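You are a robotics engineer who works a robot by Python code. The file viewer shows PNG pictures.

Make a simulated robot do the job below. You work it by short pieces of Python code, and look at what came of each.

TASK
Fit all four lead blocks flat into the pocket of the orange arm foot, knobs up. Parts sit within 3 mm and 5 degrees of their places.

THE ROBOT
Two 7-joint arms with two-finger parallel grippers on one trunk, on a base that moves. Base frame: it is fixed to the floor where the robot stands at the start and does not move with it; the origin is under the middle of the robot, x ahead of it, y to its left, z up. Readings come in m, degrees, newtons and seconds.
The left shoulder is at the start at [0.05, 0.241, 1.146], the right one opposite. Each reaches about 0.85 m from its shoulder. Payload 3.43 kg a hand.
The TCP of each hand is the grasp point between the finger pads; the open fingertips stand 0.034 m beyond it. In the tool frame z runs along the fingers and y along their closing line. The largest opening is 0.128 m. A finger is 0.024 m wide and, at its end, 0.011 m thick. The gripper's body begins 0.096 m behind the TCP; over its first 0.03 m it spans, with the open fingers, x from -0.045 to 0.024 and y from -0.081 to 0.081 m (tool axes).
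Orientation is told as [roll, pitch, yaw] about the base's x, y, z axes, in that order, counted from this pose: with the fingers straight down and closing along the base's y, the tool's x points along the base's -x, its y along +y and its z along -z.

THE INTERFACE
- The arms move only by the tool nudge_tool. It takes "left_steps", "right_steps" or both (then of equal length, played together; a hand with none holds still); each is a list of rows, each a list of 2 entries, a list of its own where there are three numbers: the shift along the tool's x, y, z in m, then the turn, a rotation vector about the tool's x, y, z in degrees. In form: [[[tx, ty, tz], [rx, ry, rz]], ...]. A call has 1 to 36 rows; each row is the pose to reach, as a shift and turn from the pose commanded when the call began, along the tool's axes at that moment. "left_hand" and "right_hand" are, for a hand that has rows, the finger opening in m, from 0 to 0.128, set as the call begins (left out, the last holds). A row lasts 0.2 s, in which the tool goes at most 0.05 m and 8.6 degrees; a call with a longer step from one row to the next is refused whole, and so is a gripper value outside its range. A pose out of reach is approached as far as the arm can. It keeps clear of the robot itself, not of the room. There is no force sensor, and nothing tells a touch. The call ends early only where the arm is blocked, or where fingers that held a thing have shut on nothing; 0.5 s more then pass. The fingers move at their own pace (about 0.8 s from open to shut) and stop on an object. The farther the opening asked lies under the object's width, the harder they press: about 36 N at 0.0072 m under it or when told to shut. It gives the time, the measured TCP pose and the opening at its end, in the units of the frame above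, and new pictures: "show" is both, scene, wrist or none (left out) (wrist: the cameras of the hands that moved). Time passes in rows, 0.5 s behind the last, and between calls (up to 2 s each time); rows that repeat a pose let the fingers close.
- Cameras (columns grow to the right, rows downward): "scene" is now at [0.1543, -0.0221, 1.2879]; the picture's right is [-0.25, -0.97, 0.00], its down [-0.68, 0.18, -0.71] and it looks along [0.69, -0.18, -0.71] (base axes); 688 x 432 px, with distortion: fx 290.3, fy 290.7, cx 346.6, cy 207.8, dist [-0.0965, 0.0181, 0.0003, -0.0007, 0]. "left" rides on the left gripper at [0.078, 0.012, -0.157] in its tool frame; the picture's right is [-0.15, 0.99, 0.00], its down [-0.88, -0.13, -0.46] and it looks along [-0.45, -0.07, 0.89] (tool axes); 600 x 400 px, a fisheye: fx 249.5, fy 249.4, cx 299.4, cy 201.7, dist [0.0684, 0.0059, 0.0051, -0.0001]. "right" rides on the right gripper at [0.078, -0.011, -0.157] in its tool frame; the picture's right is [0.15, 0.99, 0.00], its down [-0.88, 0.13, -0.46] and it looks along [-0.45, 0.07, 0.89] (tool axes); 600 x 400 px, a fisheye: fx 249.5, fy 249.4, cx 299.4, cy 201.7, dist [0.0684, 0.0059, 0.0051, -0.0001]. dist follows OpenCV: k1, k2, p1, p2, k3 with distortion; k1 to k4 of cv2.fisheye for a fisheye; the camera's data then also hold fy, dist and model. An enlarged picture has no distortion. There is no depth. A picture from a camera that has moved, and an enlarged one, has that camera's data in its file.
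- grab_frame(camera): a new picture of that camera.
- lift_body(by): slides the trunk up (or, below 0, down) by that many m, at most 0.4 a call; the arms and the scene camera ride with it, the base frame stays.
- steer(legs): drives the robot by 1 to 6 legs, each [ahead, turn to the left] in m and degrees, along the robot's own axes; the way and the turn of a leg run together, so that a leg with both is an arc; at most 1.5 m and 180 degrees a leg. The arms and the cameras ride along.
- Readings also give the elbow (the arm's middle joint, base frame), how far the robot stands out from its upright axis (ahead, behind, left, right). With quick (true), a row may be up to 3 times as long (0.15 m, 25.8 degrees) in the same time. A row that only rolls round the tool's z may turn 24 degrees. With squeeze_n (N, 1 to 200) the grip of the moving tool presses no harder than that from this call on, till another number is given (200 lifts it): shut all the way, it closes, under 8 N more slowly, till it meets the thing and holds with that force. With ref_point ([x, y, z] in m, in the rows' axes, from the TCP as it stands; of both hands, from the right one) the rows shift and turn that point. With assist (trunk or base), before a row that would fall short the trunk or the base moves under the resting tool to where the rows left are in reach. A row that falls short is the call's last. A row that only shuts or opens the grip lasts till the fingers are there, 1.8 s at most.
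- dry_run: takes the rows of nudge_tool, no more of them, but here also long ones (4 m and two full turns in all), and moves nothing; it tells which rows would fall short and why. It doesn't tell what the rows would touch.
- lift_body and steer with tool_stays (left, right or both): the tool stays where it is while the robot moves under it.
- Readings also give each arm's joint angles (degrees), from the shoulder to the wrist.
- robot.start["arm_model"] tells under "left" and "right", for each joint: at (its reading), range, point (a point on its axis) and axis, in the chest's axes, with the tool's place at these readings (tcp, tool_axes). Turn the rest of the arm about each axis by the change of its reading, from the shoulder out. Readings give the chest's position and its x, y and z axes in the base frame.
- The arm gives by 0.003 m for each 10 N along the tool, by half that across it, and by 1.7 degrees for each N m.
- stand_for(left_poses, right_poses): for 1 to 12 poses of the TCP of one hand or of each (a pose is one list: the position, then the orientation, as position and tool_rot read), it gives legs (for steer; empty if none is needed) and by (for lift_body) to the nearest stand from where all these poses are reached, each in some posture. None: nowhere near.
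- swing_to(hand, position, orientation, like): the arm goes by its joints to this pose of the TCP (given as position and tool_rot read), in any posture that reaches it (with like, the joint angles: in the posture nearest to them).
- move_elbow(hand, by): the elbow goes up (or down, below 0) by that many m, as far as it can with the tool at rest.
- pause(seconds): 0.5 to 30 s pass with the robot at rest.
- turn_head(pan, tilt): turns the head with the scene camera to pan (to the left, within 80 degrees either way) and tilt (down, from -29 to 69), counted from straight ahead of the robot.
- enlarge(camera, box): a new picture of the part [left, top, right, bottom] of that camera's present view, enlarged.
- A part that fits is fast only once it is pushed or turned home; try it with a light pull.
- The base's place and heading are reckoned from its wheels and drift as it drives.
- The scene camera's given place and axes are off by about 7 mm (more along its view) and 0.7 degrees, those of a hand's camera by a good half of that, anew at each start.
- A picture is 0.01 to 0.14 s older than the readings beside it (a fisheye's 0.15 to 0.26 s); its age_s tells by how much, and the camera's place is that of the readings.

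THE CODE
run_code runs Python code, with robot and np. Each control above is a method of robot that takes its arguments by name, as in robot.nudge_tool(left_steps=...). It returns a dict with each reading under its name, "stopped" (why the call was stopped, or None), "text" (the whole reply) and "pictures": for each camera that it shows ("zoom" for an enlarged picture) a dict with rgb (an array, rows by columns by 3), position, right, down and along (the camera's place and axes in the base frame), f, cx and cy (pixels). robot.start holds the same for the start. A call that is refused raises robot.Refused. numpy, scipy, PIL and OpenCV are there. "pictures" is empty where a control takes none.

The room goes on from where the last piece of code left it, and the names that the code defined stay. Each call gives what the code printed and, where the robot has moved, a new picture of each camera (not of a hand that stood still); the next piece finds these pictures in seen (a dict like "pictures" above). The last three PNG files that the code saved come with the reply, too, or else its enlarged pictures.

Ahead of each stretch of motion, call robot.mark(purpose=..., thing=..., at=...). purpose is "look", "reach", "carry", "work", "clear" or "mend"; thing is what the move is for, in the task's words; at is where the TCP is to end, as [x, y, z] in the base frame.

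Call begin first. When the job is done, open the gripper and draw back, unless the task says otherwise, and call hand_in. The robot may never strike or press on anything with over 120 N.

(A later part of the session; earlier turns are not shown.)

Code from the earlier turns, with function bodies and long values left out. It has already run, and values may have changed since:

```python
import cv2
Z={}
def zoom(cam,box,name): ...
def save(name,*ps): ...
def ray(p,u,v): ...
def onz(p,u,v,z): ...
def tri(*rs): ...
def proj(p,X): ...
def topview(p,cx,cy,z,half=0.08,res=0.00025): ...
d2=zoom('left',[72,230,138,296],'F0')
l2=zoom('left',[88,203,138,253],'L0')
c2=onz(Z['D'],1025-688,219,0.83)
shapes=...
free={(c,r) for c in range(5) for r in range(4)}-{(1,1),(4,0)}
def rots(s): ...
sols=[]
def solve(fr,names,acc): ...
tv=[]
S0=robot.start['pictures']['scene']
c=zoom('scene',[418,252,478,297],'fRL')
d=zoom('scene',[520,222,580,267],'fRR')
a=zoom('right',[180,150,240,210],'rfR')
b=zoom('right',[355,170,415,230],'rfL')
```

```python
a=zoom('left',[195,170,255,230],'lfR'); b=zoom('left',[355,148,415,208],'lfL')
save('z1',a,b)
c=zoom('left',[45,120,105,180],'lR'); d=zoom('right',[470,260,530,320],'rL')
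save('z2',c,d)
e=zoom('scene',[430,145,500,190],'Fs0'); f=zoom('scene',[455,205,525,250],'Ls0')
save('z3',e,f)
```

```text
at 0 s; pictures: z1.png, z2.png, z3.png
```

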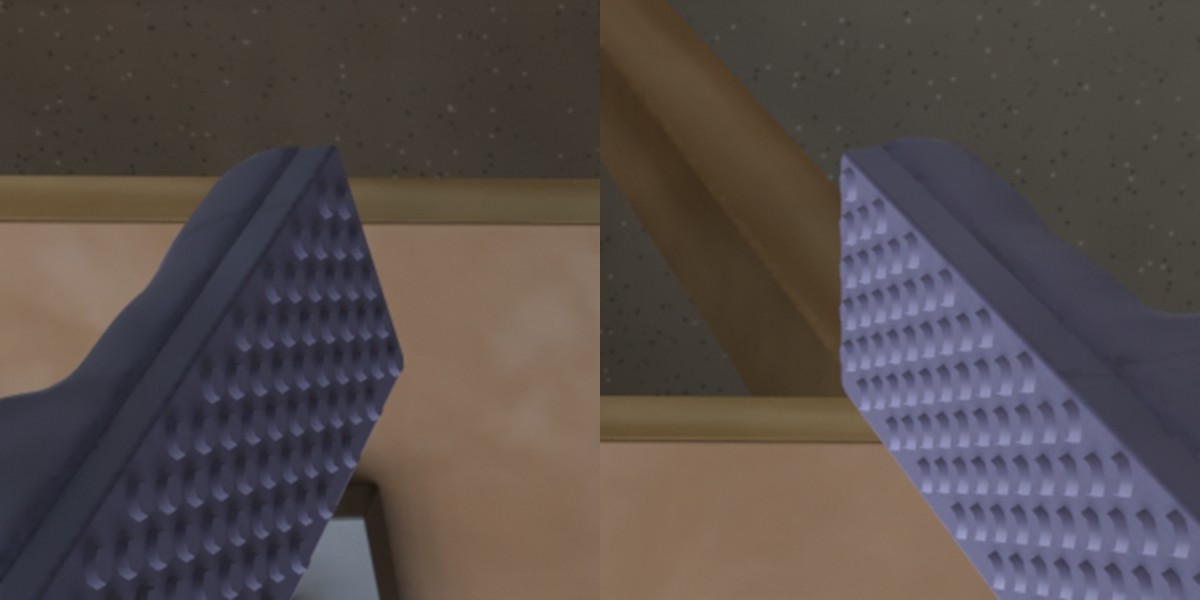

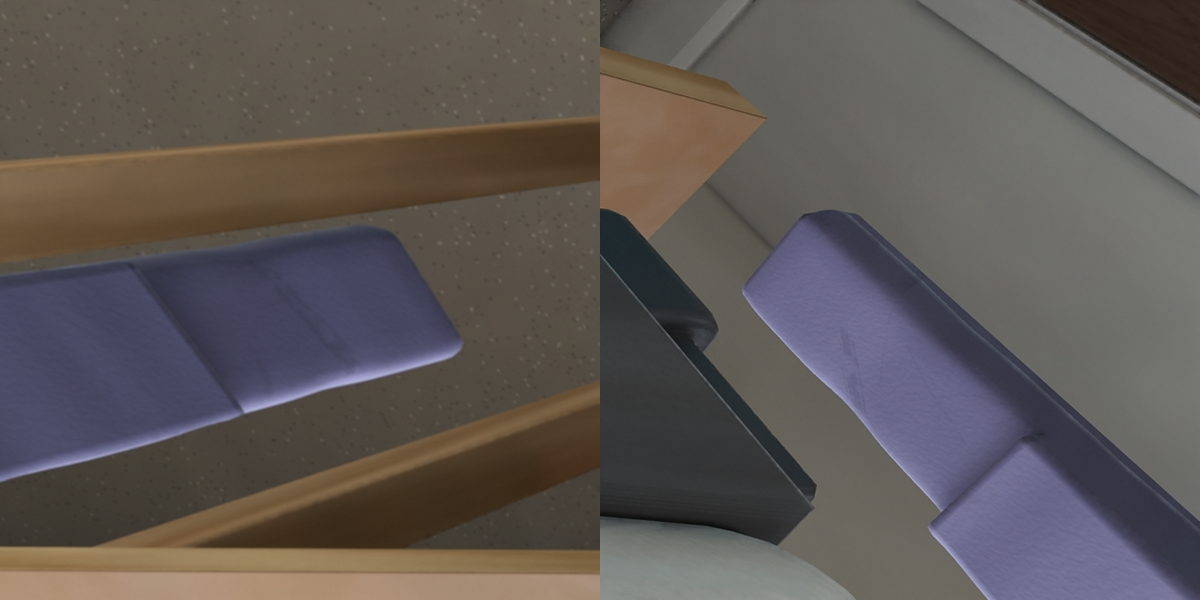

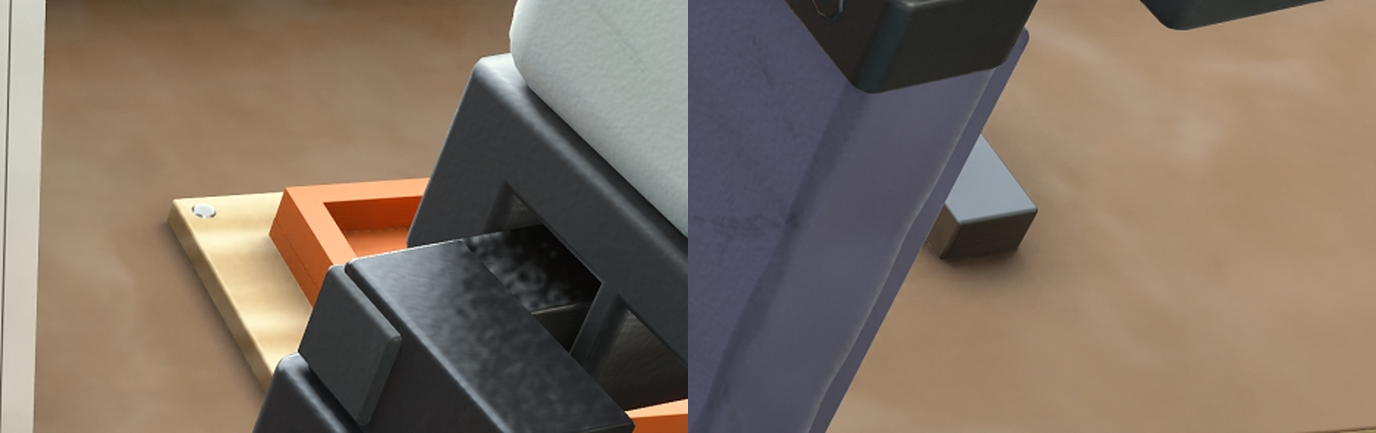

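```python
from scipy.spatial.transform import Rotation as Rot
from scipy.optimize import least_squares
R0=np.diag([-1.,1,-1])
def Rtool(rpy): return Rot.from_euler('xyz',rpy,degrees=True).as_matrix()@R0
def rpy_of(R): return Rot.from_matrix(R@R0.T).as_euler('xyz',degrees=True)
def vert(n,c,r,q):
    s=set(shapes[n]); occ=[(dx,dy) for dx in(-1,1) for dy in(-1,1) if (c+(dx-1)//2,r+(dy-1)//2) in s]
    d=np.sign(np.sum(occ,0)); return np.array([c,r])*q['p']+d*q['g']
def place(n,loc,z,q):
    a=np.radians(q[n+'a']); return np.array([q[n+'x']+loc[0]*np.sin(a)+loc[1]*np.cos(a), q[n+'y']-loc[0]*np.cos(a)+loc[1]*np.sin(a), z])
def point(sp,q):
    k=sp[0]
    if k=='top': return place(sp[1],vert(sp[1][0],sp[2],sp[3],q),q['zt']+q['h'],q)
    if k=='bot': return place(sp[1],vert(sp[1][0],sp[2],sp[3],q),q['zt'],q)
    if k=='knob': return place(sp[1],[q[sp[1][0]+'kc'],q[sp[1][0]+'kr']],q['zt']+q['h']+q['k'],q)
    if k=='in': return place('F',[sp[1]*5*q['p']+(2*sp[1]-1)*q['e'],sp[2]*4*q['p']+(2*sp[2]-1)*q['e']],q['zr'],q)
    if k=='floor': return place('F',[sp[1]*5*q['p']+(2*sp[1]-1)*q['e'],sp[2]*4*q['p']+(2*sp[2]-1)*q['e']],q['zf'],q)
    if k=='out': return place('F',[sp[1]*5*q['p']+(2*sp[1]-1)*q['w'],sp[2]*4*q['p']+(2*sp[2]-1)*q['w']],q['zr'],q)
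    if k=='boss': return place('F',[(sp[1]+.5)*q['p'],(sp[2]+.5)*q['p']],q['zb'],q)
    if k=='screw': return np.array([q[sp[1]+'x'],q[sp[1]+'y'],q['zs']])
    if k=='tab': return np.array([q[sp[1]+'x'],q[sp[1]+'y'],q['zt']])
    if k=='fin':
        _,pos,R,gap,sx,sy=sp
        return pos+R@np.array([sx*q['fw']+q['fx'],sy*(gap/2+q['fy']),q['fz']])
def corr(p,cam,q):
    M=np.stack([p['right'],p['down'],p['along']],1); U_,_,V_=np.linalg.svd(M); M=U_@V_
    t=np.array([q[cam+'t%d'%i] for i in range(3)]); w=np.radians([q[cam+'r%d'%i] for i in range(3)])
    M2=M@Rot.from_rotvec(w).as_matrix()
    o=dict(p); o['position']=p['position']+M@t; o['right'],o['down'],o['along']=M2.T
    return o
PR={} # name:(prior,sigma)
for cam,st,sr in(('scene',0.005,0.5),('left',0.003,0.3),('right',0.003,0.3)):
    for i in range(3): PR[cam+'t%d'%i]=(0,st*(1.5 if i==2 else 1)); PR[cam+'r%d'%i]=(0,sr)
PR.update(p=(0.022,0.003),g=(0.0006,0.001),zt=(0.8,0.1),h=(0.012,0.01),k=(0.018,0.01),e=(0.0003,0.001),w=(0.008,0.003),zr=(0.825,0.1),zf=(0.812,0.1),zb=(0.828,0.1),zs=(0.81,0.1),fw=(0.012,0.001),fx=(0,0.0005),fy=(0.0003,0.0007),fz=(0.034,0.0007))
for n,x,y,a,kc,kr in(('P',0.535,-0.105,-6,1.1,1.3),('T',0.585,0.19,23,1.5,1.4),('U',0.764,0.162,36,1.5,0.6),('L',0.46,-0.385,-2,1.5,2)):
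    PR.update({n+'x':(x,1),n+'y':(y,1),n+'a':(a,100),n+'kc':(kc*0.022,0.005),n+'kr':(kr*0.022,0.005)})
PR.update(Fx=(0.58,1),Fy=(-0.455,1),Fa=(-8,100))
for n,x,y in(('s1',0.57,0.08),('s2',0.56,-0.02),('s3',0.63,-0.03),('s4',0.55,-0.42),('s5',0.53,-0.58),('s6',0.68,-0.45),('tc',0.53,0.3)): PR[n+'x']=(x,1);PR[n+'y']=(y,1)
CAM={k:'scene' for k in ['A','B','C','Ss','Trs','Post','fLL','fLR','fRL','fRR','Fs0','Ls0']}
CAM.update({k:'left' for k in['D','Bl','Sl','F0','L0','lfR','lfL','lR']}); CAM.update({k:'right' for k in['Cr','Trr','Lr','rfR','rfL','rL']})
OB=[]
def add(im,lst,dx=0,s=1.5):
    for sp,u,v in lst: OB.append((im,sp,u-dx,v,s))
st=robot.start
def fin(hand,sx,sy,st=st): return ('fin',np.array(st[hand+'_position']),Rtool(st[hand+'_tool_rot']),st[hand+'_finger_gap'],sx,sy)
add('B',[(('knob','T'),974,154),(('top','T',0,2),861,228),(('top','T',0,1),884,273),(('top','T',1,1),969,233),(('top','T',1,0),999,287),(('top','T',2,0),1073,251),(('top','T',2,1),1047,198),(('top','T',3,1),1127,160),(('top','T',3,2),1101,116),(('bot','T',1,0),1014,317),(('bot','T',3,1),1140,190),(('bot','T',0,1),902,304)],688)
add('Bl',[(('knob','T'),306,346),(('top','T',0,2),420,283),(('top','T',0,1),390,231),(('top','T',1,1),313,265),(('top','T',1,0),279,207),(('top','T',2,0),209,239),(('top','T',2,1),243,298),(('top','T',3,1),170,331),(('top','T',3,2),202,380),(('bot','T',1,0),269,178)])
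add('C',[(('knob','P'),323,165),(('top','P',0,2),224,182),(('top','P',0,0),244,308),(('top','P',2,0),415,290),(('top','P',2,3),375,101),(('top','P',1,3),298,109),(('bot','P',0,0),246,342),(('bot','P',2,0),415,324)])
add('Cr',[(('knob','P'),891,333),(('top','P',0,2),950,340),(('top','P',0,0),1003,222),(('top','P',2,0),846,188),(('top','P',2,3),773,367),(('top','P',1,3),844,382),(('bot','P',0,0),996,186),(('bot','P',2,0),842,153)],600)
add('A',[(('knob','U'),367,151),(('top','U',0,2),236,209),(('top','U',0,0),315,264),(('top','U',3,0),493,159),(('top','U',3,2),413,107),(('top','U',2,2),360,137),(('top','U',1,2),293,175),(('top','U',1,1),333,202),(('bot','U',0,0),327,295),(('bot','U',3,0),503,190)])
add('L0',[(('knob','L'),827,363),(('top','L',2,0),765,200),(('top','L',1,0),834,195),(('top','L',1,2),916,324),(('top','L',0,2),991,319),(('top','L',0,3),1024,374),(('top','L',2,3),882,387),(('bot','L',0,3),1057,346),(('bot','L',0,2),1027,291),(('bot','L',1,0),872,168)],600)
add('Lr',[(('top','L',0,2),530,252),(('top','L',0,3),525,276),(('top','L',1,2),477,234)])
add('Ls0',[(('top','L',1,0),959,223),(('top','L',2,0),1038,209),(('bot','L',1,0),942,259),(('bot','L',2,0),1019,247)],688,2.5)
add('F0',[(('out',0,0),387,229),(('out',1,0),97,229),(('out',1,1),211,395),(('out',0,1),475,396),(('in',0,1),451,384),(('in',1,1),221,383),(('in',0,0),376,243),(('floor',1,1),238,367),(('boss',1,1),325,304),(('boss',4,0),154,267),(('screw','s4'),436,181),(('screw','s5'),86,181),(('screw','s6'),540,387)])
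add('Fs0',[(('out',0,1),286,187),(('in',0,1),324,203),(('screw','s6'),204,210)],0,2.5)
add('Lr',[(('screw','s4'),439,299),(('screw','s5'),106,229)])
add('Ss',[(('screw','s1'),140,351),(('screw','s2'),475,324),(('screw','s3'),477,153)]); add('Sl',[(('screw','s1'),446,167),(('screw','s2'),110,166),(('screw','s3'),120,355)])
add('fLL',[(('tab','tc'),218,414)],0,3); add('rL',[(('tab','tc'),766,118)],600,3)
add('fLL',[(fin('left',1,1),357,312),(fin('left',-1,1),400,145)],0,8); add('fLR',[(fin('left',1,-1),992,342)],688,8)
add('fRL',[(fin('right',1,1),376,316)],0,8); add('fRR',[(fin('right',1,-1),984,335),(fin('right',-1,-1),852,193)],688,8)
add('rfR',[(fin('right',1,-1),419,152),(fin('right',-1,-1),420,395)],0,4); add('rfL',[(fin('right',1,1),799,154),(fin('right',-1,1),729,376)],600,4)
add('lfR',[(fin('left',1,-1),335,146),(fin('left',-1,-1),404,367)],0,4); add('lfL',[(fin('left',1,1),843,153),(fin('left',-1,1),843,388)],600,4)
def fit(q0=None):
    names=list(PR); mu=np.array([PR[n][0] for n in names]); sg=np.array([PR[n][1] for n in names])
    def res(x):
        q=dict(zip(names,x)); cs={im:corr(Z[im],CAM[im],q) for im in {o[0] for o in OB}}
        out=[(proj(cs[im],point(sp,q))[0]-[u,v])/s for im,sp,u,v,s in OB]
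        return np.concatenate(out+[(x-mu)/sg])
    x0=np.array([(q0 or {}).get(n,PR[n][0]) for n in names],float)
    s=least_squares(res,x0,x_scale=np.minimum(sg,[1 if PR[n][1]>=0.2 and (n[-1]=='a' or n[-2]=='r') else 0.003 for n in names]),loss='soft_l1')
    C=np.linalg.inv(s.jac.T@s.jac)
    return dict(zip(names,s.x)),dict(zip(names,np.sqrt(np.diag(C)))),s.fun[:2*len(OB)].reshape(-1,2)
q,sd,rs=fit()
for n in q: print(n,round(q[n],4),'+-',round(sd[n],4),end=' | ')
print('\nrms',rs.std())
for o,r_ in zip(OB,rs):
    if np.abs(r_).max()>1.8: print(o[0],o[1][0],o[2:4],r_)
```

```text
scenet0 -0.0016 +- 0.001 | scener0 -0.6953 +- 0.1712 | scenet1 -0.0031 +- 0.0012 | scener1 0.0367 +- 0.1143 | scenet2 0.0027 +- 0.001 | scener2 0.4942 +- 0.0822 | leftt0 -0.005 +- 0.0004 | leftr0 -0.4463 +- 0.17 | leftt1 -0.0031 +- 0.0009 | leftr1 -0.1856 +- 0.093 | leftt2 -0.0025 +- 0.0012 | leftr2 0.54 +- 0.0897 | rightt0 0.0016 +- 0.0006 | rightr0 -0.1343 +- 0.1658 | rightt1 -0.0032 +- 0.0008 | rightr1 -0.0046 +- 0.1411 | rightt2 0.0009 +- 0.0012 | rightr2 0.0934 +- 0.1019 | p 0.0218 +- 0.0001 | g 0.001 +- 0.0001 | zt 0.804 +- 0.0019 | h 0.0129 +- 0.0002 | k 0.0177 +- 0.0009 | e -0.0001 +- 0.0004 | w 0.0079 +- 0.0004 | zr 0.8281 +- 0.0026 | zf 0.8187 +- 0.0027 | zb 0.8319 +- 0.0025 | zs 0.8123 +- 0.0024 | fw 0.0118 +- 0.0002 | fx -0.0001 +- 0.0005 | fy 0.0005 +- 0.0003 | fz 0.0339 +- 0.0007 | Px 0.5248 +- 0.0014 | Py -0.0995 +- 0.0005 | Pa -6.98 +- 0.2417 | Pkc 0.0241 +- 0.0003 | Pkr 0.0288 +- 0.0008 | Tx 0.5813 +- 0.0016 | Ty 0.1818 +- 0.0009 | Ta 21.8374 +- 0.2887 | Tkc 0.0329 +- 0.0004 | Tkr 0.0307 +- 0.001 | Ux 0.7482 +- 0.0023 | Uy 0.1573 +- 0.001 | Ua 35.8096 +- 0.405 | Ukc 0.033 +- 0.0007 | Ukr 0.0117 +- 0.0014 | Lx 0.4663 +- 0.0013 | Ly -0.3855 +- 0.0014 | La -3.3092 +- 0.403 |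 Lkc 0.0332 +- 0.0012 | Lkr 0.0436 +- 0.0008 | Fx 0.5763 +- 0.0022 | Fy -0.4598 +- 0.0027 | Fa -9.4602 +- 0.2348 | s1x 0.5629 +- 0.0018 | s1y 0.0819 +- 0.0008 | s2x 0.5457 +- 0.0017 | s2y -0.0221 +- 0.0006 | s3x 0.6201 +- 0.0021 | s3y -0.0344 +- 0.0007 | s4x 0.5582 +- 0.002 | s4y -0.4339 +- 0.002 | s5x 0.5345 +- 0.002 | s5y -0.5862 +- 0.0028 | s6x 0.686 +- 0.0026 | s6y -0.4545 +- 0.0022 | tcx 0.5264 +- 0.0017 | tcy 0.3049 +- 0.0014 | 
rms 0.7468229944599842
L0 top (282, 387) [ 2.0207 -0.0988]
Lr top (530, 252) [-3.2179 -6.2892]
Lr screw (439, 299) [0.4893 3.256 ]
at 0 s; pictures: none, as the robot has not moved
```

```python
Sc=corr(S0,'scene',q); Rc=corr(st['pictures']['right'],'right',q); Lc=corr(st['pictures']['left'],'left',q)
print('wheels',onz(Rc,341,80,0.06),onz(Rc,425,97,0.06),onz(Rc,318,50,0.1))
print('legs',onz(Sc,256,374,0),onz(Sc,263,302,0),onz(Sc,487,346,0),onz(Sc,524,384,0),'wall',onz(Sc,80,300,0),onz(Sc,42,372,0))
Pp=corr(Z['Post'],'scene',q)
b1,b2=onz(Pp,596,392,q['zt']),onz(Pp,200,417,q['zt']); print(b1,b2)
for z in(1.08,1.1,1.12): t1,t2=onz(Pp,607,29,z),onz(Pp,77,51,z); print(t1,t2,np.linalg.norm(t1-t2),(t1-b1)@(b2-b1)/np.linalg.norm(b2-b1))
print('poster left bottom',onz(corr(Z['Sl'],'left',q),400,422,q['zt']))
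KN={n:point(('knob',n),q) for n in 'PTUL'}; print(KN)
SOL={n:(k,d) for n,k,d,t in sols[0]}
def target(n,q):
    k,d=SOL[n]; v=np.array([q[n+'kc'],q[n+'kr']])/q['p']-0.5
    for _ in range(k): v=np.array([-v[1],v[0]])
    return place('F',(v+d+0.5)*q['p'],q['zf']+q['h']+q['k'],q), q['Fa']+90*k
wrap=lambda a:(a+180)%360-180
for n in 'PTUL': t,a=target(n,q); print(n,t,wrap(a-q[n+'a']))
AM=st['arm_model']
def fk(hand,th):
    m=AM[hand]; R=np.eye(3); t=np.zeros(3); pts=[]; ax=[]
    for i in range(7):
        a=np.array(m['axis'][i]); a=a/np.linalg.norm(a); p=np.array(m['point'][i])
        pts.append(R@p+t); ax.append(R@a)
        Ri=Rot.from_rotvec(a*np.radians(th[i]-m['at'][i])).as_matrix()
        t=t+R@(p-Ri@p); R=R@Ri
    return R@np.array(m['tcp'])+t, R@np.array(m['tool_axes']).T, np.array(pts), np.array(ax)
poses=[list(KN[n][:2])+[0.856,0,0,0] for n in 'PTUL']+[list(target(n,q)[0][:2])+[0.87,0,0,0] for n in 'PTUL']
print(robot.stand_for(right_poses=[[float(x) for x in p] for p in poses])['text'])
```

```text
wheels [ 0.1732 -0.0634  0.06  ] [0.1607 0.3443 0.06  ] [ 0.0677 -0.1852  0.1   ]
legs [0.5599 0.2612 0.    ] [0.8772 0.2062 0.    ] [ 0.4033 -0.7147  0.    ] [ 0.2209 -0.7786  0.    ] wall [1.1071 1.1356 0.    ] [0.7698 1.1884 0.    ]
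[ 0.6042 -0.3591  0.804 ] [ 0.6678 -0.0079  0.804 ]
[ 0.7089 -0.3582  1.08  ] [0.7734 0.0246 1.08  ] 0.3881787688832506 0.019511392661011442
[ 0.6561 -0.3259  1.1   ] [0.7144 0.0201 1.1   ] 0.35088654431319194 0.041906050050968494
[ 0.6032 -0.2935  1.12  ] [0.6553 0.0157 1.12  ] 0.3135943197431334 0.06430070744092549
poster left bottom [0.6711 0.0537 0.804 ]
{'P': array([ 0.5504, -0.1269,  0.8346]), 'T': array([0.622 , 0.1627, 0.8346]), 'U': array([0.777 , 0.1374, 0.8346]), 'L': array([ 0.508 , -0.4212,  0.8346])}
P [ 0.6309 -0.4887  0.8493] 177.51983223926914
T [ 0.5958 -0.5426  0.8493] 58.702459317538114
U [ 0.6384 -0.5473  0.8493] 134.73020594012644
L [ 0.5795 -0.5046  0.8493] -96.15098923849581
legs: [[0.15, 0.0], [0.0, 30.0]]
by: 0.0
at 0 s; pictures: scene
```

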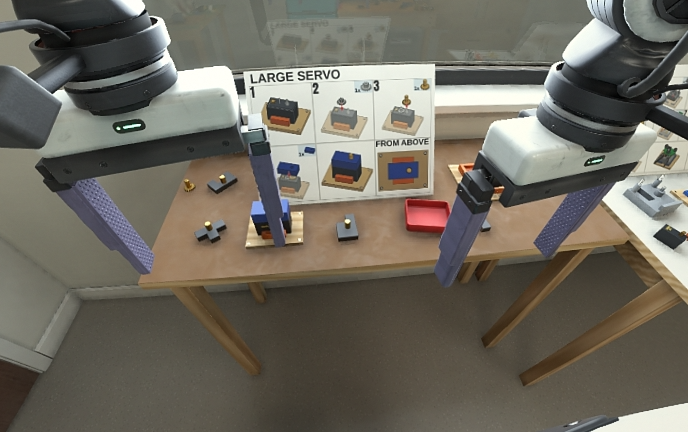

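```python
LIM=np.array(AM['right']['range'])
def Rz(a): return Rot.from_euler('z',a,degrees=True).as_matrix()
def ik(th,pos,R,base,cz,it=60):
    th=np.array(th,float); Rb=Rz(base[2]); o=np.array([base[0],base[1],cz])
    p=Rb.T@(np.array(pos)-o); R=Rb.T@R
    for _ in range(it):
        t,Rc_,pts,ax=fk('right',th)
        e=np.r_[p-t,0.3*Rot.from_matrix(R@Rc_.T).as_rotvec()]
        if np.linalg.norm(e)<1e-4: break
        J=np.vstack([np.cross(ax,t-pts).T,0.3*ax.T])
        m=np.minimum(th-LIM[:,0],LIM[:,1]-th); W=np.diag(np.clip(m/25,0.05,1))
        d=W@J.T@np.linalg.solve(J@W@J.T+1e-5*np.eye(6),e)
        th=np.clip(th+np.clip(np.degrees(d),-8,8),LIM[:,0],LIM[:,1])
    return th,np.linalg.norm(e),pts@Rb.T+o
PB=[np.array(x) for x in([0.604,-0.359,0.804],[0.671,0.054,0.804],[0.754,-0.386,1.063],[0.824,0.028,1.063])]
PP=np.array([(1-b)*((1-a)*PB[0]+a*PB[1])+b*((1-a)*PB[2]+a*PB[3]) for a in np.linspace(0,1,40) for b in np.linspace(0,1,30)])
def clear(pts):
    s=np.array([pts[3]+(pts[5]-pts[3])*a for a in np.linspace(0,1,10)])
    return np.linalg.norm(s[:,None]-PP[None],axis=2).min()
def sim(th,p0,y0,way,base,cz,pr=True):
    for nm,p1,y1 in way:
        worst=0
        for a in np.linspace(0,1,16)[1:]:
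            th,e,pts=ik(th,np.array(p0)*(1-a)+np.array(p1)*a,Rtool([0,0,y0*(1-a)+y1*a]),base,cz); worst=max(worst,e)
        if pr: print(nm,round(y1),th.round(0),'err %.3f'%worst,'elbow',pts[3].round(2),'clr %.3f'%clear(pts))
        p0,y0=p1,y1
    return th
def arc(d,h): a=np.radians(h); return (d*np.sin(a)/a,d*(1-np.cos(a))/a,h)
TG={n:target(n,q)[0] for n in 'PTUL'}
up=np.array([0,0,0.02])
for d,h in((0.18,30),(0.22,22)):
    b=arc(d,h); print('base',b)
    p0=Rz(h)@np.array(st['right_position'])+[b[0],b[1],0]
    way=[('L',KN['L']+up,-10),('Lt',TG['L']+up,-106),('P',KN['P']+up,-170),('Pt',TG['P']+up,7),('T',KN['T']+up,-60),('Tt',TG['T']+up,-1),('U',KN['U']+up,-110),('Ut',TG['U']+up,25)]
    sim(st['right_joint angles'],p0,h,way,b,1.146)
```

```text
base (np.float64(0.17188733853924695), np.float64(0.046057073550726205), 30)
L -10 [  22.   89.   -0.  144.  -72.  106. -109.] err 0.387 elbow [ 0.5  -0.4   1.19] clr 0.284
Lt -106 [  22.   89.   -0.  144.  -72.  106. -109.] err 0.776 elbow [ 0.5  -0.4   1.19] clr 0.282
P -170 [ 22.  89.  -0. 144. -93. 106.  77.] err 0.833 elbow [ 0.5  -0.4   1.19] clr 0.284
Pt 7 [  22.   89.   -0.  142.  -93.  106. -136.] err 0.409 elbow [ 0.5  -0.4   1.19] clr 0.278
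T -60 [  51.   23.  -50.  101. -124.  115.  -32.] err 0.375 elbow [ 0.59 -0.11  0.97] clr 0.130
Tt -1 [ -66.   51.   82.   82. -103.   96. -172.] err 0.126 elbow [ 0.32 -0.44  1.07] clr 0.224
U -110 [-66. 147.  46.  72. -60.  62.  -7.] err 0.098 elbow [ 0.63 -0.15  1.24] clr 0.099
Ut 25 [ -66.   60.   79.   72. -100.   94. -172.] err 0.266 elbow [ 0.37 -0.44  1.09] clr 0.202
base (np.float64(0.21463376780504972), np.float64(0.04172057813733884), 22)
L -10 [ -52.   30.   74.  127. -114.  113. -171.] err 0.024 elbow [ 0.23 -0.4   0.98] clr 0.231
Lt -106 [ -42.   45.   74.  103. -120.  115.  -87.] err 0.000 elbow [ 0.31 -0.43  0.99] clr 0.211
P -170 [   1.   56.   -8.  144. -114.  115.   67.] err 0.024 elbow [ 0.47 -0.39  0.97] clr 0.197
Pt 7 [ -66.   59.   74.   98. -101.   95. -172.] err 0.082 elbow [ 0.33 -0.47  1.08] clr 0.166
T -60 [-66. 147.  61. 104. -79.  63. -18.] err 0.156 elbow [ 0.64 -0.21  1.25] clr 0.172
Tt -1 [ -66.   54.   78.   91. -102.   96. -172.] err 0.100 elbow [ 0.31 -0.46  1.07] clr 0.225
U -110 [-66. 147.  54.  77. -66.  64.  -0.] err 0.169 elbow [ 0.64 -0.21  1.24] clr 0.110
Ut 25 [ -66.   63.   75.   82.  -99.   93. -172.] err 0.236 elbow [ 0.35 -0.47  1.09] clr 0.204
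at 0 s; pictures: none, as the robot has not moved
```

```python
def ik(th,pos,R,base,cz,reg=0.0002):
    th0=np.clip(np.array(th,float),LIM[:,0]+.01,LIM[:,1]-.01); Rb=Rz(base[2]); o=np.array([base[0],base[1],cz])
    p=Rb.T@(np.array(pos)-o); R=Rb.T@R
    def f(th):
        t,Rc_,pts,ax=fk('right',th)
        m=np.minimum(th-LIM[:,0],LIM[:,1]-th)
        return np.r_[10*(t-p),3*Rot.from_matrix(Rc_@R.T).as_rotvec(),reg*(th-th0),reg*2*np.maximum(15-m,0)]
    def jac(th):
        t,Rc_,pts,ax=fk('right',th)
        m=np.minimum(th-LIM[:,0],LIM[:,1]-th); sg=np.where(th-LIM[:,0]<LIM[:,1]-th,-1,1)*(m<15)
        return np.vstack([10*np.cross(ax,t-pts).T*np.pi/180,3*ax.T*np.pi/180,reg*np.eye(7),np.diag(reg*2*sg)])
    s=least_squares(f,th0,jac,bounds=(LIM[:,0],LIM[:,1]),max_nfev=25)
    t,_,pts,_=fk('right',s.x)
    return s.x,np.linalg.norm(s.fun[:6])/10,pts@Rb.T+o
import time; t0=time.time()
for d,h,cz in((0.18,30,1.146),(0.2,18,1.146)):
    b=arc(d,h); print('base',b)
    p0=Rz(h)@np.array(st['right_position'])+[b[0],b[1],0]
    way=[('L',KN['L']+up,-10),('Lt',TG['L']+up,-106),('P',KN['P']+up,-190),('Pt',TG['P']+up,-13),('T',KN['T']+up,-60),('Tt',TG['T']+up,-1),('U',KN['U']+up,-110),('Ut',TG['U']+up,25)]
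    sim(st['right_joint angles'],p0,h,way,b,cz)
print(time.time()-t0)
```

```text
base (np.float64(0.17188733853924695), np.float64(0.046057073550726205), 30)
L -10 [  57.  142.  -98.  121.  -80.   53. -167.] err 0.018 elbow [ 0.27 -0.41  1.27] clr 0.231
Lt -106 [ 38. 130. -91.  95. -53.  49. -93.] err 0.000 elbow [ 0.36 -0.41  1.29] clr 0.211
P -190 [-16. 128. -17. 144. -93.  40.  95.] err 0.004 elbow [ 0.52 -0.32  1.32] clr 0.220
Pt -13 [  71.  123.  -92.   90.  -79.   72. -172.] err 0.000 elbow [ 0.35 -0.44  1.2 ] clr 0.165
T -60 [  75.   33.  -82.  101. -102.   93.  -23.] err 0.000 elbow [ 0.64 -0.14  1.08] clr 0.142
Tt -1 [  73.  129.  -95.   98.  -90.   70. -172.] err 0.064 elbow [ 0.32 -0.44  1.2 ] clr 0.179
U -110 [ 86.  32. -93.  70. -91.  84.  -2.] err 0.017 elbow [ 0.65 -0.13  1.13] clr 0.097
Ut 25 [  10.  128.  -81.  108.  -90.   18. -172.] err 0.123 elbow [ 0.44 -0.37  1.32] clr 0.158
base (np.float64(0.19672632861669317), np.float64(0.03115838945505579), 18)
L -10 [  37.  131.  -79.  127.  -80.   46. -157.] err 0.002 elbow [ 0.29 -0.45  1.3 ] clr 0.231
Lt -106 [ 26. 123. -69. 102. -61.  51. -81.] err 0.000 elbow [ 0.35 -0.46  1.29] clr 0.211
P -190 [-40. 135.  17. 140. -91.  45. 102.] err 0.000 elbow [ 0.54 -0.34  1.3 ] clr 0.224
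Pt -13 [  28.  114.  -60.   96.  -69.   60. -167.] err 0.000 elbow [ 0.37 -0.47  1.25] clr 0.165
T -60 [  70.   12.  -74.   89. -110.  100.  -29.] err 0.000 elbow [ 0.61 -0.13  1.04] clr 0.150
Tt -1 [  74.  115.  -89.   99.  -90.   75. -172.] err 0.038 elbow [ 0.31 -0.49  1.18] clr 0.197
U -110 [ 82.  10. -85.  54. -99.  88.  -8.] err 0.000 elbow [ 0.62 -0.12  1.1 ] clr 0.100
Ut 25 [   8.  121.  -56.  109.  -90.   38. -172.] err 0.107 elbow [ 0.39 -0.45  1.29] clr 0.152
1.431532859802246
at 0 s; pictures: none, as the robot has not moved
```

```python
u2=np.array([0,0,0.15]); u1=np.array([0,0,0.08])
for d,h,cz in((0.15,30,1.146),(0.15,30,1.21),(0.165,26,1.146)):
    b=arc(d,h); print('base',b,cz)
    p0=Rz(h)@np.array(st['right_position'])+[b[0],b[1],0]
    way=[('P',KN['P']+up,20),('P^',KN['P']+u1,20),('Pt',TG['P']+up,-162),('L',KN['L']+up,-100),('Lt',TG['L']+up,-196),('mid',[0.58,-0.1,0.98],-150),('T',KN['T']+up,-130),('T^',KN['T']+u2,-130),('Tt',TG['T']+up,-71),('mid',[0.6,-0.1,0.98],-80),('U^',KN['U']+u2,-80),('U',KN['U']+up,-80),('mid',[0.62,0.1,0.98],-120),('Ut',TG['U']+up,-305)]
    sim(st['right_joint angles'],p0,h,way,b,cz)
```

```text
base (np.float64(0.14323944878270578), np.float64(0.03838089462560517), 30) 1.146
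P 20 [  -9.  106.  -12.  139.  -96.   64. -120.] err 0.000 elbow [ 0.48 -0.39  1.22] clr 0.224
P^ 20 [   5.  113.  -14.  140.  -81.   67. -125.] err 0.000 elbow [ 0.46 -0.39  1.27] clr 0.255
Pt -162 [ 12. 123. -72.  86. -37.  47. -40.] err 0.000 elbow [ 0.42 -0.39  1.3 ] clr 0.165
L -100 [ 27. 137. -89. 119. -59.  34. -84.] err 0.000 elbow [ 0.34 -0.39  1.34] clr 0.231
Lt -196 [ 10. 128. -81.  92. -27.  41. -18.] err 0.000 elbow [ 0.41 -0.38  1.32] clr 0.211
mid -150 [ -2. 133.  -2. 132. -57.  60.  33.] err 0.000 elbow [ 0.44 -0.33  1.36] clr 0.267
T -130 [-66. 147.  51. 104. -75.  57.  41.] err 0.044 elbow [ 0.6  -0.16  1.24] clr 0.213
T^ -130 [-66. 147.  72.  97. -71.  82.  40.] err 0.040 elbow [ 0.6  -0.15  1.25] clr 0.267
Tt -71 [ -54.   53.   78.   80. -114.  103. -126.] err 0.000 elbow [ 0.32 -0.44  1.04] clr 0.225
mid -80 [-51.  98.  64. 128. -78.  97. -25.] err 0.000 elbow [ 0.51 -0.38  1.18] clr 0.252
U^ -80 [-66. 147.  62.  72. -67.  80. -38.] err 0.032 elbow [ 0.6  -0.15  1.25] clr 0.189
U -80 [-66. 147.  43.  81. -63.  56. -37.] err 0.060 elbow [ 0.6  -0.16  1.24] clr 0.108
mid -120 [-55. 142.  58. 105. -65.  75.  26.] err 0.052 elbow [ 0.58 -0.19  1.28] clr 0.265
Ut -305 [ -51.   61.   73.   70. -113.  100.  107.] err 0.000 elbow [ 0.36 -0.44  1.06] clr 0.203
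base (np.float64(0.14323944878270578), np.float64(0.03838089462560517), 30) 1.21
P 20 [ -38.  111.   -0.  135. -107.   51. -112.] err 0.000 elbow [ 0.52 -0.35  1.29] clr 0.224
P^ 20 [ -16.  116.  -11.  139.  -94.   53. -119.] err 0.000 elbow [ 0.5  -0.36  1.33] clr 0.255
Pt -162 [  5. 115. -71.  83. -35.  40. -42.] err 0.000 elbow [ 0.45 -0.4   1.33] clr 0.165
L -100 [ 16. 126. -89. 115. -56.  19. -85.] err 0.000 elbow [ 0.4  -0.39  1.37] clr 0.231
Lt -196 [  2. 120. -80.  89. -19.  33. -23.] err 0.000 elbow [ 0.45 -0.39  1.35] clr 0.211
mid -150 [-14. 134.  -4. 134. -67.  48.  39.] err 0.000 elbow [ 0.48 -0.31  1.41] clr 0.267
T -130 [-66. 147.  42. 107. -78.  46.  42.] err 0.072 elbow [ 0.6  -0.16  1.31] clr 0.216
T^ -130 [-66. 147.  61. 101. -73.  70.  40.] err 0.068 elbow [ 0.6  -0.15  1.31] clr 0.279
Tt -71 [ -52.   51.   68.   77. -115.   94. -127.] err 0.000 elbow [ 0.32 -0.43  1.09] clr 0.225
mid -80 [-51.  98.  50. 130. -87.  86. -25.] err 0.000 elbow [ 0.5  -0.38  1.24] clr 0.252
U^ -80 [-66. 147.  52.  76. -64.  68. -37.] err 0.041 elbow [ 0.6  -0.15  1.31] clr 0.193
U -80 [-66. 147.  35.  86. -62.  45. -36.] err 0.088 elbow [ 0.6  -0.16  1.3 ] clr 0.121
mid -120 [-59. 145.  50. 106. -69.  65.  28.] err 0.078 elbow [ 0.59 -0.17  1.34] clr 0.265
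Ut -305 [ -42.   58.   62.   67. -118.   94.  105.] err 0.000 elbow [ 0.36 -0.43  1.09] clr 0.203
base (np.float64(0.1593951820872486), np.float64(0.036799277362612834), 26) 1.146
P 20 [ -28.  113.    7.  140.  -95.   60. -116.] err 0.000 elbow [ 0.5  -0.38  1.24] clr 0.224
P^ 20 [ -11.  112.    4.  141.  -82.   69. -122.] err 0.000 elbow [ 0.47 -0.4   1.26] clr 0.255
Pt -162 [  8. 123. -65.  89. -42.  47. -36.] err 0.000 elbow [ 0.42 -0.41  1.3 ] clr 0.165
L -100 [ 25. 136. -83. 121. -63.  34. -80.] err 0.000 elbow [ 0.33 -0.4   1.33] clr 0.231
Lt -196 [  9. 128. -75.  95. -33.  41. -12.] err 0.000 elbow [ 0.4  -0.4   1.32] clr 0.211
mid -150 [ -9. 134.   8. 132. -57.  60.  36.] err 0.000 elbow [ 0.46 -0.33  1.36] clr 0.267
T -130 [-66. 147.  54. 108. -77.  56.  41.] err 0.068 elbow [ 0.6  -0.19  1.24] clr 0.209
T^ -130 [-66. 147.  73. 101. -71.  79.  40.] err 0.065 elbow [ 0.6  -0.19  1.25] clr 0.263
Tt -71 [ -54.   56.   74.   84. -112.  103. -123.] err 0.003 elbow [ 0.31 -0.45  1.05] clr 0.225
mid -80 [-51. 105.  63. 128. -76.  92. -23.] err 0.000 elbow [ 0.51 -0.39  1.2 ] clr 0.252
U^ -80 [-66. 147.  65.  78. -68.  77. -35.] err 0.054 elbow [ 0.6  -0.19  1.25] clr 0.185
U -80 [-66. 147.  47.  86. -66.  55. -34.] err 0.081 elbow [ 0.6  -0.19  1.24] clr 0.109
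mid -120 [-59. 147.  64. 103. -67.  77.  28.] err 0.073 elbow [ 0.59 -0.19  1.28] clr 0.265
Ut -305 [ -51.   64.   69.   74. -110.   99.  110.] err 0.000 elbow [ 0.36 -0.45  1.06] clr 0.203
at 0 s; pictures: none, as the robot has not moved
```

```python
for d,h,cz in((0.15,30,1.146),(0.15,30,1.22),(0.165,27,1.22)):
    b=arc(d,h); print('base',b,cz)
    p0=KN['P']+u1
    way=[('P',KN['P']+up,20),('P^',KN['P']+u1,20),('Pt',TG['P']+up,-162),('L',KN['L']+up,-100),('Lt',TG['L']+up,-196),('mid',[0.6,-0.1,0.97],-150),('T',KN['T']+up,-130),('T^',KN['T']+u2,-130),('mid',[0.6,-0.1,0.98],-110),('Tt',TG['T']+up,-71),('mid',[0.6,-0.1,0.97],-80),('U^',KN['U']+u2,-80),('U',KN['U']+up,-80),('mid',[0.62,0.1,0.98],-120),('Ut',TG['U']+up,-305)]
    sim([20,70,-25,138,-110,90,-110],p0,20,way,b,cz)
```

```text
base (np.float64(0.14323944878270578), np.float64(0.03838089462560517), 30) 1.146
P 20 [  21.   94.  -36.  139.  -99.   77. -122.] err 0.000 elbow [ 0.47 -0.41  1.16] clr 0.224
P^ 20 [  27.   98.  -29.  140.  -87.   83. -123.] err 0.000 elbow [ 0.46 -0.41  1.18] clr 0.255
Pt -162 [ 27. 121. -76.  86. -52.  54. -31.] err 0.000 elbow [ 0.39 -0.42  1.27] clr 0.165
L -100 [ 39. 137. -91. 119. -69.  41. -78.] err 0.000 elbow [ 0.3  -0.41  1.31] clr 0.231
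Lt -196 [ 23. 127. -84.  92. -41.  45.  -8.] err 0.000 elbow [ 0.38 -0.4   1.31] clr 0.211
mid -150 [ -6. 133.  -1. 128. -58.  59.  31.] err 0.000 elbow [ 0.46 -0.32  1.35] clr 0.245
T -130 [-66. 147.  51. 104. -75.  57.  41.] err 0.044 elbow [ 0.6  -0.16  1.24] clr 0.213
T^ -130 [-66. 147.  72.  97. -71.  82.  40.] err 0.040 elbow [ 0.6  -0.15  1.25] clr 0.267
mid -110 [-41.  99.  52. 128. -78.  95.   5.] err 0.000 elbow [ 0.5  -0.38  1.19] clr 0.251
Tt -71 [ -54.   53.   78.   80. -114.  104. -126.] err 0.000 elbow [ 0.32 -0.44  1.04] clr 0.225
mid -80 [-51.  98.  62. 128. -80.  95. -25.] err 0.000 elbow [ 0.5  -0.38  1.18] clr 0.246
U^ -80 [-66. 147.  62.  72. -67.  80. -38.] err 0.032 elbow [ 0.6  -0.15  1.25] clr 0.189
U -80 [-66. 147.  43.  81. -63.  56. -37.] err 0.060 elbow [ 0.6  -0.16  1.24] clr 0.108
mid -120 [-55. 142.  58. 105. -65.  75.  26.] err 0.052 elbow [ 0.58 -0.19  1.28] clr 0.265
Ut -305 [ -51.   61.   73.   70. -113.  100.  107.] err 0.000 elbow [ 0.36 -0.44  1.06] clr 0.203
base (np.float64(0.14323944878270578), np.float64(0.03838089462560517), 30) 1.22
P 20 [  10.   86.  -39.  134. -114.   72. -121.] err 0.000 elbow [ 0.48 -0.4   1.19] clr 0.224
P^ 20 [  15.   93.  -33.  139. -102.   75. -121.] err 0.000 elbow [ 0.47 -0.41  1.23] clr 0.255
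Pt -162 [ 21. 112. -79.  82. -49.  43. -34.] err 0.000 elbow [ 0.43 -0.42  1.31] clr 0.165
L -100 [ 26. 124. -95. 114. -69.  24. -76.] err 0.000 elbow [ 0.38 -0.41  1.36] clr 0.231
Lt -196 [ 16. 118. -86.  88. -35.  35. -12.] err 0.000 elbow [ 0.42 -0.41  1.34] clr 0.211
mid -150 [-20. 134.  -3. 129. -69.  45.  38.] err 0.000 elbow [ 0.5  -0.29  1.41] clr 0.245
T -130 [-66. 147.  41. 107. -79.  44.  42.] err 0.078 elbow [ 0.6  -0.16  1.31] clr 0.218
T^ -130 [-66. 147.  60. 101. -73.  68.  40.] err 0.073 elbow [ 0.6  -0.15  1.32] clr 0.279
mid -110 [-36. 101.  32. 130. -87.  81.   5.] err 0.013 elbow [ 0.5  -0.38  1.26] clr 0.251
Tt -71 [ -51.   51.   67.   76. -115.   92. -127.] err 0.000 elbow [ 0.32 -0.43  1.1 ] clr 0.225
mid -80 [-48.  98.  43. 129. -89.  82. -25.] err 0.000 elbow [ 0.51 -0.38  1.25] clr 0.246
U^ -80 [-66. 147.  51.  77. -64.  66. -37.] err 0.043 elbow [ 0.6  -0.16  1.32] clr 0.194
U -80 [-66. 147.  34.  87. -63.  43. -36.] err 0.093 elbow [ 0.6  -0.16  1.31] clr 0.124
mid -120 [-59. 145.  50. 106. -70.  64.  28.] err 0.083 elbow [ 0.59 -0.17  1.34] clr 0.265
Ut -305 [ -40.   57.   61.   66. -118.   93.  104.] err 0.000 elbow [ 0.36 -0.43  1.1 ] clr 0.203
base (np.float64(0.15896063073067912), np.float64(0.038163070968413995), 27) 1.22
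P 20 [   8.   79.  -34.  135. -117.   80. -122.] err 0.000 elbow [ 0.47 -0.41  1.15] clr 0.224
P^ 20 [  13.   84.  -28.  140. -105.   84. -121.] err 0.000 elbow [ 0.48 -0.42  1.19] clr 0.255
Pt -162 [ 18. 112. -74.  85. -53.  43. -30.] err 0.000 elbow [ 0.42 -0.43  1.32] clr 0.165
L -100 [ 23. 124. -90. 117. -73.  23. -71.] err 0.000 elbow [ 0.38 -0.42  1.36] clr 0.231
Lt -196 [ 13. 118. -81.  91. -40.  34.  -8.] err 0.000 elbow [ 0.42 -0.42  1.34] clr 0.211
mid -150 [-25. 134.   4. 130. -71.  46.  41.] err 0.000 elbow [ 0.51 -0.3   1.41] clr 0.245
T -130 [-66. 147.  43. 110. -81.  44.  43.] err 0.094 elbow [ 0.61 -0.18  1.32] clr 0.217
T^ -130 [-66. 147.  62. 105. -74.  66.  41.] err 0.090 elbow [ 0.61 -0.18  1.32] clr 0.276
mid -110 [-40. 107.  34. 130. -85.  76.   7.] err 0.031 elbow [ 0.52 -0.38  1.29] clr 0.251
Tt -71 [ -51.   52.   64.   80. -113.   92. -125.] err 0.000 elbow [ 0.31 -0.44  1.1 ] clr 0.225
mid -80 [-48. 105.  41. 130. -88.  77. -22.] err 0.000 elbow [ 0.52 -0.38  1.27] clr 0.246
U^ -80 [-66. 147.  53.  82. -66.  65. -35.] err 0.058 elbow [ 0.61 -0.18  1.32] clr 0.194
U -80 [-66. 147.  37.  90. -66.  43. -33.] err 0.106 elbow [ 0.61 -0.18  1.31] clr 0.127
mid -120 [-65. 147.  57. 106. -73.  67.  31.] err 0.097 elbow [ 0.6  -0.18  1.33] clr 0.265
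Ut -305 [ -41.   59.   57.   70. -115.   92.  107.] err 0.000 elbow [ 0.36 -0.44  1.1 ] clr 0.203
at 0 s; pictures: none, as the robot has not moved
```

```python
def rows_from(p0,Rr0,poses):
    out=[]
    for p,R in poses:
        out.append([[float(x) for x in Rr0.T@(np.array(p)-p0)],[float(x) for x in Rot.from_matrix(Rr0.T@R).as_rotvec(degrees=True)]])
    return out
def dry(way,b,dz):
    h=b[2]; p0=Rz(h)@np.array(st['right_position'])+[b[0],b[1],dz]; y0=h; P0=p0.copy(); poses=[]; nm=[]
    for n,p1,y1 in way:
        k=int(abs(y1-y0)//100)+1
        for a in np.linspace(0,1,k+1)[1:]: poses.append((np.array(p0)*(1-a)+np.array(p1)*a,Rtool([0,0,y0*(1-a)+y1*a]))); nm.append(n)
        p0,y0=p1,y1
    try: print(list(enumerate(nm,1)),'\n',robot.dry_run(right_steps=rows_from(P0,Rtool([0,0,h]),poses))['text'])
    except robot.Refused as e: print('ref',e)
for d,h,dz in((0.15,30,0),(0.15,30,0.07)):
    b=arc(d,h); print('==',b,dz)
    dry([('P',KN['P']+up,20),('P^',KN['P']+u1,20),('Pt',TG['P']+up,-162),('L',KN['L']+up,-100),('Lt',TG['L']+up,-196),('mid',[0.6,-0.1,0.97],-150),('T',KN['T']+up,-130),('T^',KN['T']+u2,-130),('mid',[0.6,-0.1,0.98],-110),('Tt',TG['T']+up,-71)],b,dz)
    dry([('U^',KN['U']+u2,-80),('U',KN['U']+up,-80),('mid',[0.62,0.1,0.98],-120),('Ut',TG['U']+up,-305)],b,dz)
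    dry([('U^',KN['U']+u2,-110),('U',KN['U']+up,-110),('mid',[0.62,0.1,0.98],-90),('Ut',TG['U']+up,25)],b,dz)
```

```text
== (np.float64(0.14323944878270578), np.float64(0.03838089462560517), 30) 0
[(1, 'P'), (2, 'P^'), (3, 'Pt'), (4, 'Pt'), (5, 'L'), (6, 'Lt'), (7, 'mid'), (8, 'T'), (9, 'T^'), (10, 'mid'), (11, 'Tt')] 
 right hand would fall short: row 4, 7, 8, 9, 10, 11 (row 4: joint 7 at its end (1 is at the shoulder); short by 0.129 m and 185.0 degrees; another posture of the arm reaches the last pose; with assist the robot looks for a place from which the rows are in reach)
[(1, 'U^'), (2, 'U^'), (3, 'U'), (4, 'mid'), (5, 'Ut'), (6, 'Ut')] 
 right hand would fall short: row 2, 3, 4, 5, 6 (row 2: joint 1, 2 at its end (1 is at the shoulder); short by 0.045 m and 16.0 degrees; another posture of the arm reaches the last pose; with assist the robot looks for a place from which the rows are in reach)
[(1, 'U^'), (2, 'U^'), (3, 'U'), (4, 'mid'), (5, 'Ut'), (6, 'Ut')] 
 right hand would fall short: row 2, 3, 4, 6 (row 2: joint 1, 2 at its end (1 is at the shoulder); short by 0.044 m and 20.0 degrees; another posture of the arm reaches the last pose; with assist the robot looks for a place from which the rows are in reach)
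== (np.float64(0.14323944878270578), np.float64(0.03838089462560517), 30) 0.07
[(1, 'P'), (2, 'P^'), (3, 'Pt'), (4, 'Pt'), (5, 'L'), (6, 'Lt'), (7, 'mid'), (8, 'T'), (9, 'T^'), (10, 'mid'), (11, 'Tt')] 
 right hand would fall short: row 4, 5, 6, 7 (row 4: joint 7 at its end (1 is at the shoulder); short by 0.127 m and 184.0 degrees; another posture of the arm reaches the last pose; with assist the robot looks for a place from which the rows are in reach)
[(1, 'U^'), (2, 'U^'), (3, 'U'), (4, 'mid'), (5, 'Ut'), (6, 'Ut')] 
 right hand would fall short: row 2, 3, 4, 5, 6 (row 2: joint 1, 2 at its end (1 is at the shoulder); short by 0.059 m and 19.0 degrees; another posture of the arm reaches the last pose; with assist the robot looks for a place from which the rows are in reach)
[(1, 'U^'), (2, 'U^'), (3, 'U'), (4, 'mid'), (5, 'Ut'), (6, 'Ut')] 
 right hand would fall short: row 2, 3, 4, 6 (row 2: joint 1, 2 at its end (1 is at the shoulder); short by 0.059 m and 24.0 degrees; another posture of the arm reaches the last pose; with assist the robot looks for a place from which the rows are in reach)
at 0 s; pictures: scene
```

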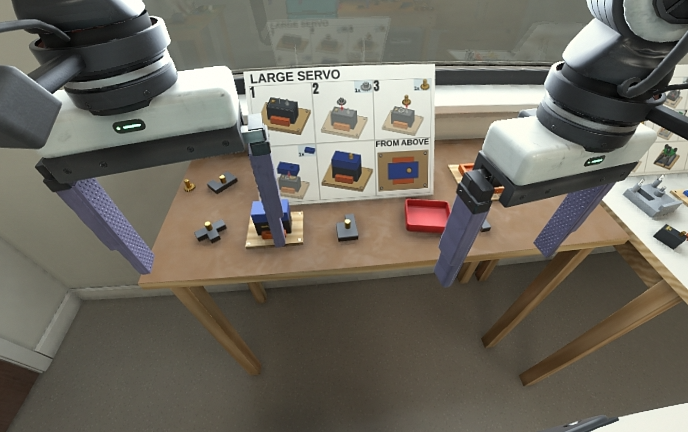

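```python
for d,h,cz in((0.15,30,1.146),(0.165,27,1.146)):
    b=arc(d,h); print('base',b,cz)
    p0=KN['P']+u1
    way=[('P',KN['P']+up,20),('P^',KN['P']+u1,20),('Pt',TG['P']+up,-162),('L',KN['L']+up,-100),('Lt',TG['L']+up,-196),('mid',[0.6,-0.1,0.97],-150),('T',KN['T']+up,-130),('T^',KN['T']+u2,-130),('mid',[0.6,-0.1,0.98],-110),('Tt',TG['T']+up,-71),('mid',[0.6,-0.1,0.97],-80),('U^',KN['U']+u2,-80),('U',KN['U']+up,-80),('mid',[0.62,0.1,0.98],-120),('Ut',TG['U']+up,-305)]
    sim([85,95,-90,138,-90,90,-120],p0,20,way,b,cz)
    print('left tcp',Rz(h)@np.array(st['left_position'])+[b[0],b[1],0])
```

```text
base (np.float64(0.14323944878270578), np.float64(0.03838089462560517), 30) 1.146
P 20 [  81.   92.  -95.  139. -100.   81. -122.] err 0.000 elbow [ 0.47 -0.41  1.14] clr 0.224
P^ 20 [  88.   94.  -87.  140.  -89.   91. -123.] err 0.000 elbow [ 0.46 -0.41  1.15] clr 0.255
Pt -162 [ 88. 118. -97.  86. -88.  82. -21.] err 0.000 elbow [ 0.34 -0.45  1.15] clr 0.165
L -100 [ 78. 140. -99. 119. -90.  71. -72.] err 0.000 elbow [ 0.22 -0.44  1.19] clr 0.231
Lt -196 [ 69. 126. -93.  92. -78.  70.   9.] err 0.000 elbow [ 0.3  -0.45  1.2 ] clr 0.211
mid -150 [ 73.  82. -59. 128. -83. 103.  46.] err 0.000 elbow [ 0.51 -0.38  1.14] clr 0.245
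T -130 [  73.   31.  -77.   94. -104.   95.   41.] err 0.000 elbow [ 0.61 -0.14  1.07] clr 0.163
T^ -130 [ 93.  31. -80.  94. -87. 101.  43.] err 0.000 elbow [ 0.62 -0.13  1.16] clr 0.203
mid -110 [ 96.  83. -81. 128. -80. 101.   6.] err 0.000 elbow [ 0.51 -0.38  1.16] clr 0.251
Tt -71 [  94.  123.  -98.   80.  -91.   85. -122.] err 0.000 elbow [ 0.31 -0.46  1.13] clr 0.225
mid -80 [ 96.  83. -84. 128. -82.  99. -24.] err 0.000 elbow [ 0.51 -0.38  1.15] clr 0.246
U^ -80 [ 96.  27. -87.  58. -88.  98. -39.] err 0.000 elbow [ 0.61 -0.11  1.18] clr 0.178
U -80 [ 84.  28. -90.  59. -93.  85. -39.] err 0.000 elbow [ 0.61 -0.11  1.12] clr 0.103
mid -120 [ 96.  43. -85. 105. -83.  98.  32.] err 0.000 elbow [ 0.61 -0.2   1.17] clr 0.204
Ut -305 [ 93. 115. -99.  70. -89.  84. 110.] err 0.000 elbow [ 0.36 -0.45  1.14] clr 0.203
left tcp [0.4269 0.2817 1.0756]
base (np.float64(0.15896063073067912), np.float64(0.038163070968413995), 27) 1.146
P 20 [  80.   88.  -94.  140. -101.   81. -120.] err 0.000 elbow [ 0.48 -0.42  1.14] clr 0.224
P^ 20 [  88.   89.  -87.  142.  -89.   91. -120.] err 0.000 elbow [ 0.48 -0.42  1.15] clr 0.255
Pt -162 [ 87. 117. -96.  89. -89.  81. -19.] err 0.000 elbow [ 0.33 -0.46  1.15] clr 0.165
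L -100 [ 80. 138. -99. 121. -92.  73. -70.] err 0.000 elbow [ 0.22 -0.45  1.18] clr 0.231
Lt -196 [ 75. 125. -94.  95. -83.  74.  11.] err 0.000 elbow [ 0.29 -0.46  1.19] clr 0.211
mid -150 [ 81.  78. -68. 129. -82. 102.  49.] err 0.000 elbow [ 0.52 -0.38  1.14] clr 0.238
T -130 [  76.   27.  -82.   94. -102.   93.   43.] err 0.000 elbow [ 0.62 -0.14  1.08] clr 0.162
T^ -130 [ 93.  27. -80.  93. -87. 101.  44.] err 0.000 elbow [ 0.62 -0.13  1.16] clr 0.199
mid -110 [ 95.  78. -80. 129. -80. 101.   8.] err 0.000 elbow [ 0.52 -0.38  1.16] clr 0.246
Tt -71 [  92.  122.  -98.   83.  -90.   84. -120.] err 0.000 elbow [ 0.31 -0.46  1.14] clr 0.225
mid -80 [ 95.  79. -83. 129. -81.  99. -22.] err 0.000 elbow [ 0.52 -0.39  1.16] clr 0.245
U^ -80 [ 96.  23. -87.  58. -88.  98. -38.] err 0.000 elbow [ 0.62 -0.12  1.18] clr 0.177
U -80 [ 84.  24. -90.  59. -93.  85. -38.] err 0.000 elbow [ 0.62 -0.12  1.12] clr 0.102
mid -120 [ 96.  39. -84. 105. -83.  98.  34.] err 0.000 elbow [ 0.62 -0.2   1.17] clr 0.198
Ut -305 [ 91. 113. -98.  74. -88.  83. 112.] err 0.000 elbow [ 0.35 -0.46  1.14] clr 0.203
left tcp [0.4549 0.2663 1.0756]
at 0 s; pictures: none, as the robot has not moved
```

```python
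b=arc(0.15,30); cz=1.146
def jpath(th0,th1,b,cz):
    for a in np.linspace(0,1,9):
        t,R,pts,_=fk('right',np.array(th0)*(1-a)+np.array(th1)*a); o=np.array([b[0],b[1],cz]); Rb=Rz(b[2])
        print((Rb@t+o).round(3),rpy_of(Rb@R).round(0),(Rb@pts[3]+o).round(2))
for p,y,seed in((KN['T']+[0,0,0.19],-90,[90,30,-80,94,-87,101,0]),(KN['T']+[0,0,0.19],-90,[75,30,-60,94,-87,101,0]),(KN['P']+[0,0,0.16],0,[80,95,-80,138,-90,90,-100]),(KN['P']+[0,0,0.16],0,[60,95,-50,138,-90,90,-100])):
    th,e,pts=ik(seed,p,Rtool([0,0,y]),b,cz); print(th.round(0),e)
    jpath(st['right_joint angles'],th,b,cz)
```

```text
[ 98.  30. -81.  91. -82. 103.   2.] 1.6513609504871608e-06
[ 0.511 -0.02   1.045] [ 0.  0. 30.] [ 0.48 -0.31  1.34]
[ 0.565 -0.049  1.066] [10. -1.  1.] [ 0.46 -0.37  1.29]
[ 0.601 -0.071  1.064] [ 17.   7. -22.] [ 0.46 -0.4   1.23]
[ 0.624 -0.068  1.046] [ 18.  20. -40.] [ 0.47 -0.41  1.16]
[ 0.636 -0.036  1.024] [ 10.  30. -54.] [ 0.51 -0.38  1.11]
[0.636 0.018 1.009] [ -2.  33. -67.] [ 0.55 -0.33  1.09]
[0.628 0.078 1.004] [-10.  26. -76.] [ 0.59 -0.27  1.09]
[0.62  0.128 1.008] [-10.  14. -82.] [ 0.61 -0.2   1.13]
[0.622 0.163 1.025] [  0.   0. -90.] [ 0.61 -0.13  1.19]
[ 93.  29. -73.  91. -87. 108.   3.] 3.792665686865546e-06
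[ 0.511 -0.02   1.045] [ 0.  0. 30.] [ 0.48 -0.31  1.34]
[ 0.566 -0.05   1.066] [ 9. -2.  1.] [ 0.46 -0.37  1.29]
[ 0.603 -0.074  1.065] [ 17.   6. -22.] [ 0.46 -0.4   1.23]
[ 0.627 -0.075  1.046] [ 17.  18. -40.] [ 0.47 -0.41  1.16]
[ 0.64  -0.045  1.022] [ 10.  28. -55.] [ 0.51 -0.38  1.11]
[0.643 0.007 1.005] [ -1.  30. -68.] [ 0.55 -0.33  1.08]
[0.636 0.067 1.   ] [-10.  25. -76.] [ 0.59 -0.27  1.08]
[0.626 0.122 1.006] [-10.  13. -82.] [ 0.61 -0.19  1.11]
[0.622 0.163 1.025] [  0.   0. -90.] [ 0.62 -0.12  1.17]
[  90.   91.  -69.  138.  -74.  104. -101.] 5.080082937697199e-06
[ 0.511 -0.02   1.045] [ 0.  0. 30.] [ 0.48 -0.31  1.34]
[ 0.535 -0.062  1.053] [-1. -3. 20.] [ 0.45 -0.35  1.33]
[ 0.547 -0.097  1.053] [ 0. -4. 11.] [ 0.43 -0.38  1.3 ]
[ 0.551 -0.123  1.046] [ 2. -3.  4.] [ 0.42 -0.41  1.27]
[ 0.551 -0.137  1.034] [ 4. -2. -0.] [ 0.41 -0.42  1.24]
[ 0.549 -0.141  1.021] [ 5. -0. -3.] [ 0.42 -0.43  1.21]
[ 0.547 -0.139  1.008] [ 5.  1. -3.] [ 0.43 -0.43  1.18]
[ 0.547 -0.132  0.999] [ 3.  1. -2.] [ 0.45 -0.42  1.16]
[ 0.55  -0.127  0.995] [ 0.  0. -0.] [ 0.47 -0.41  1.15]
[  65.   91.  -44.  138.  -74.  103. -102.] 5.23318776005426e-06
[ 0.511 -0.02   1.045] [ 0.  0. 30.] [ 0.48 -0.31  1.34]
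[ 0.531 -0.055  1.05 ] [-1. -2. 21.] [ 0.46 -0.35  1.33]
[ 0.543 -0.085  1.05 ] [-0. -3. 14.] [ 0.44 -0.37  1.31]
[ 0.549 -0.109  1.045] [ 1. -3.  8.] [ 0.43 -0.4   1.28]
[ 0.551 -0.126  1.036] [ 2. -2.  3.] [ 0.43 -0.41  1.25]
[ 0.55  -0.134  1.024] [ 2. -1.  1.] [ 0.43 -0.42  1.22]
[ 0.549 -0.136  1.012] [ 3. -0. -1.] [ 0.44 -0.42  1.19]
[ 0.549 -0.133  1.002] [ 2.  0. -1.] [ 0.46 -0.42  1.17]
[ 0.55  -0.127  0.995] [ 0.  0. -0.] [ 0.47 -0.41  1.16]
at 0 s; pictures: none, as the robot has not moved
```

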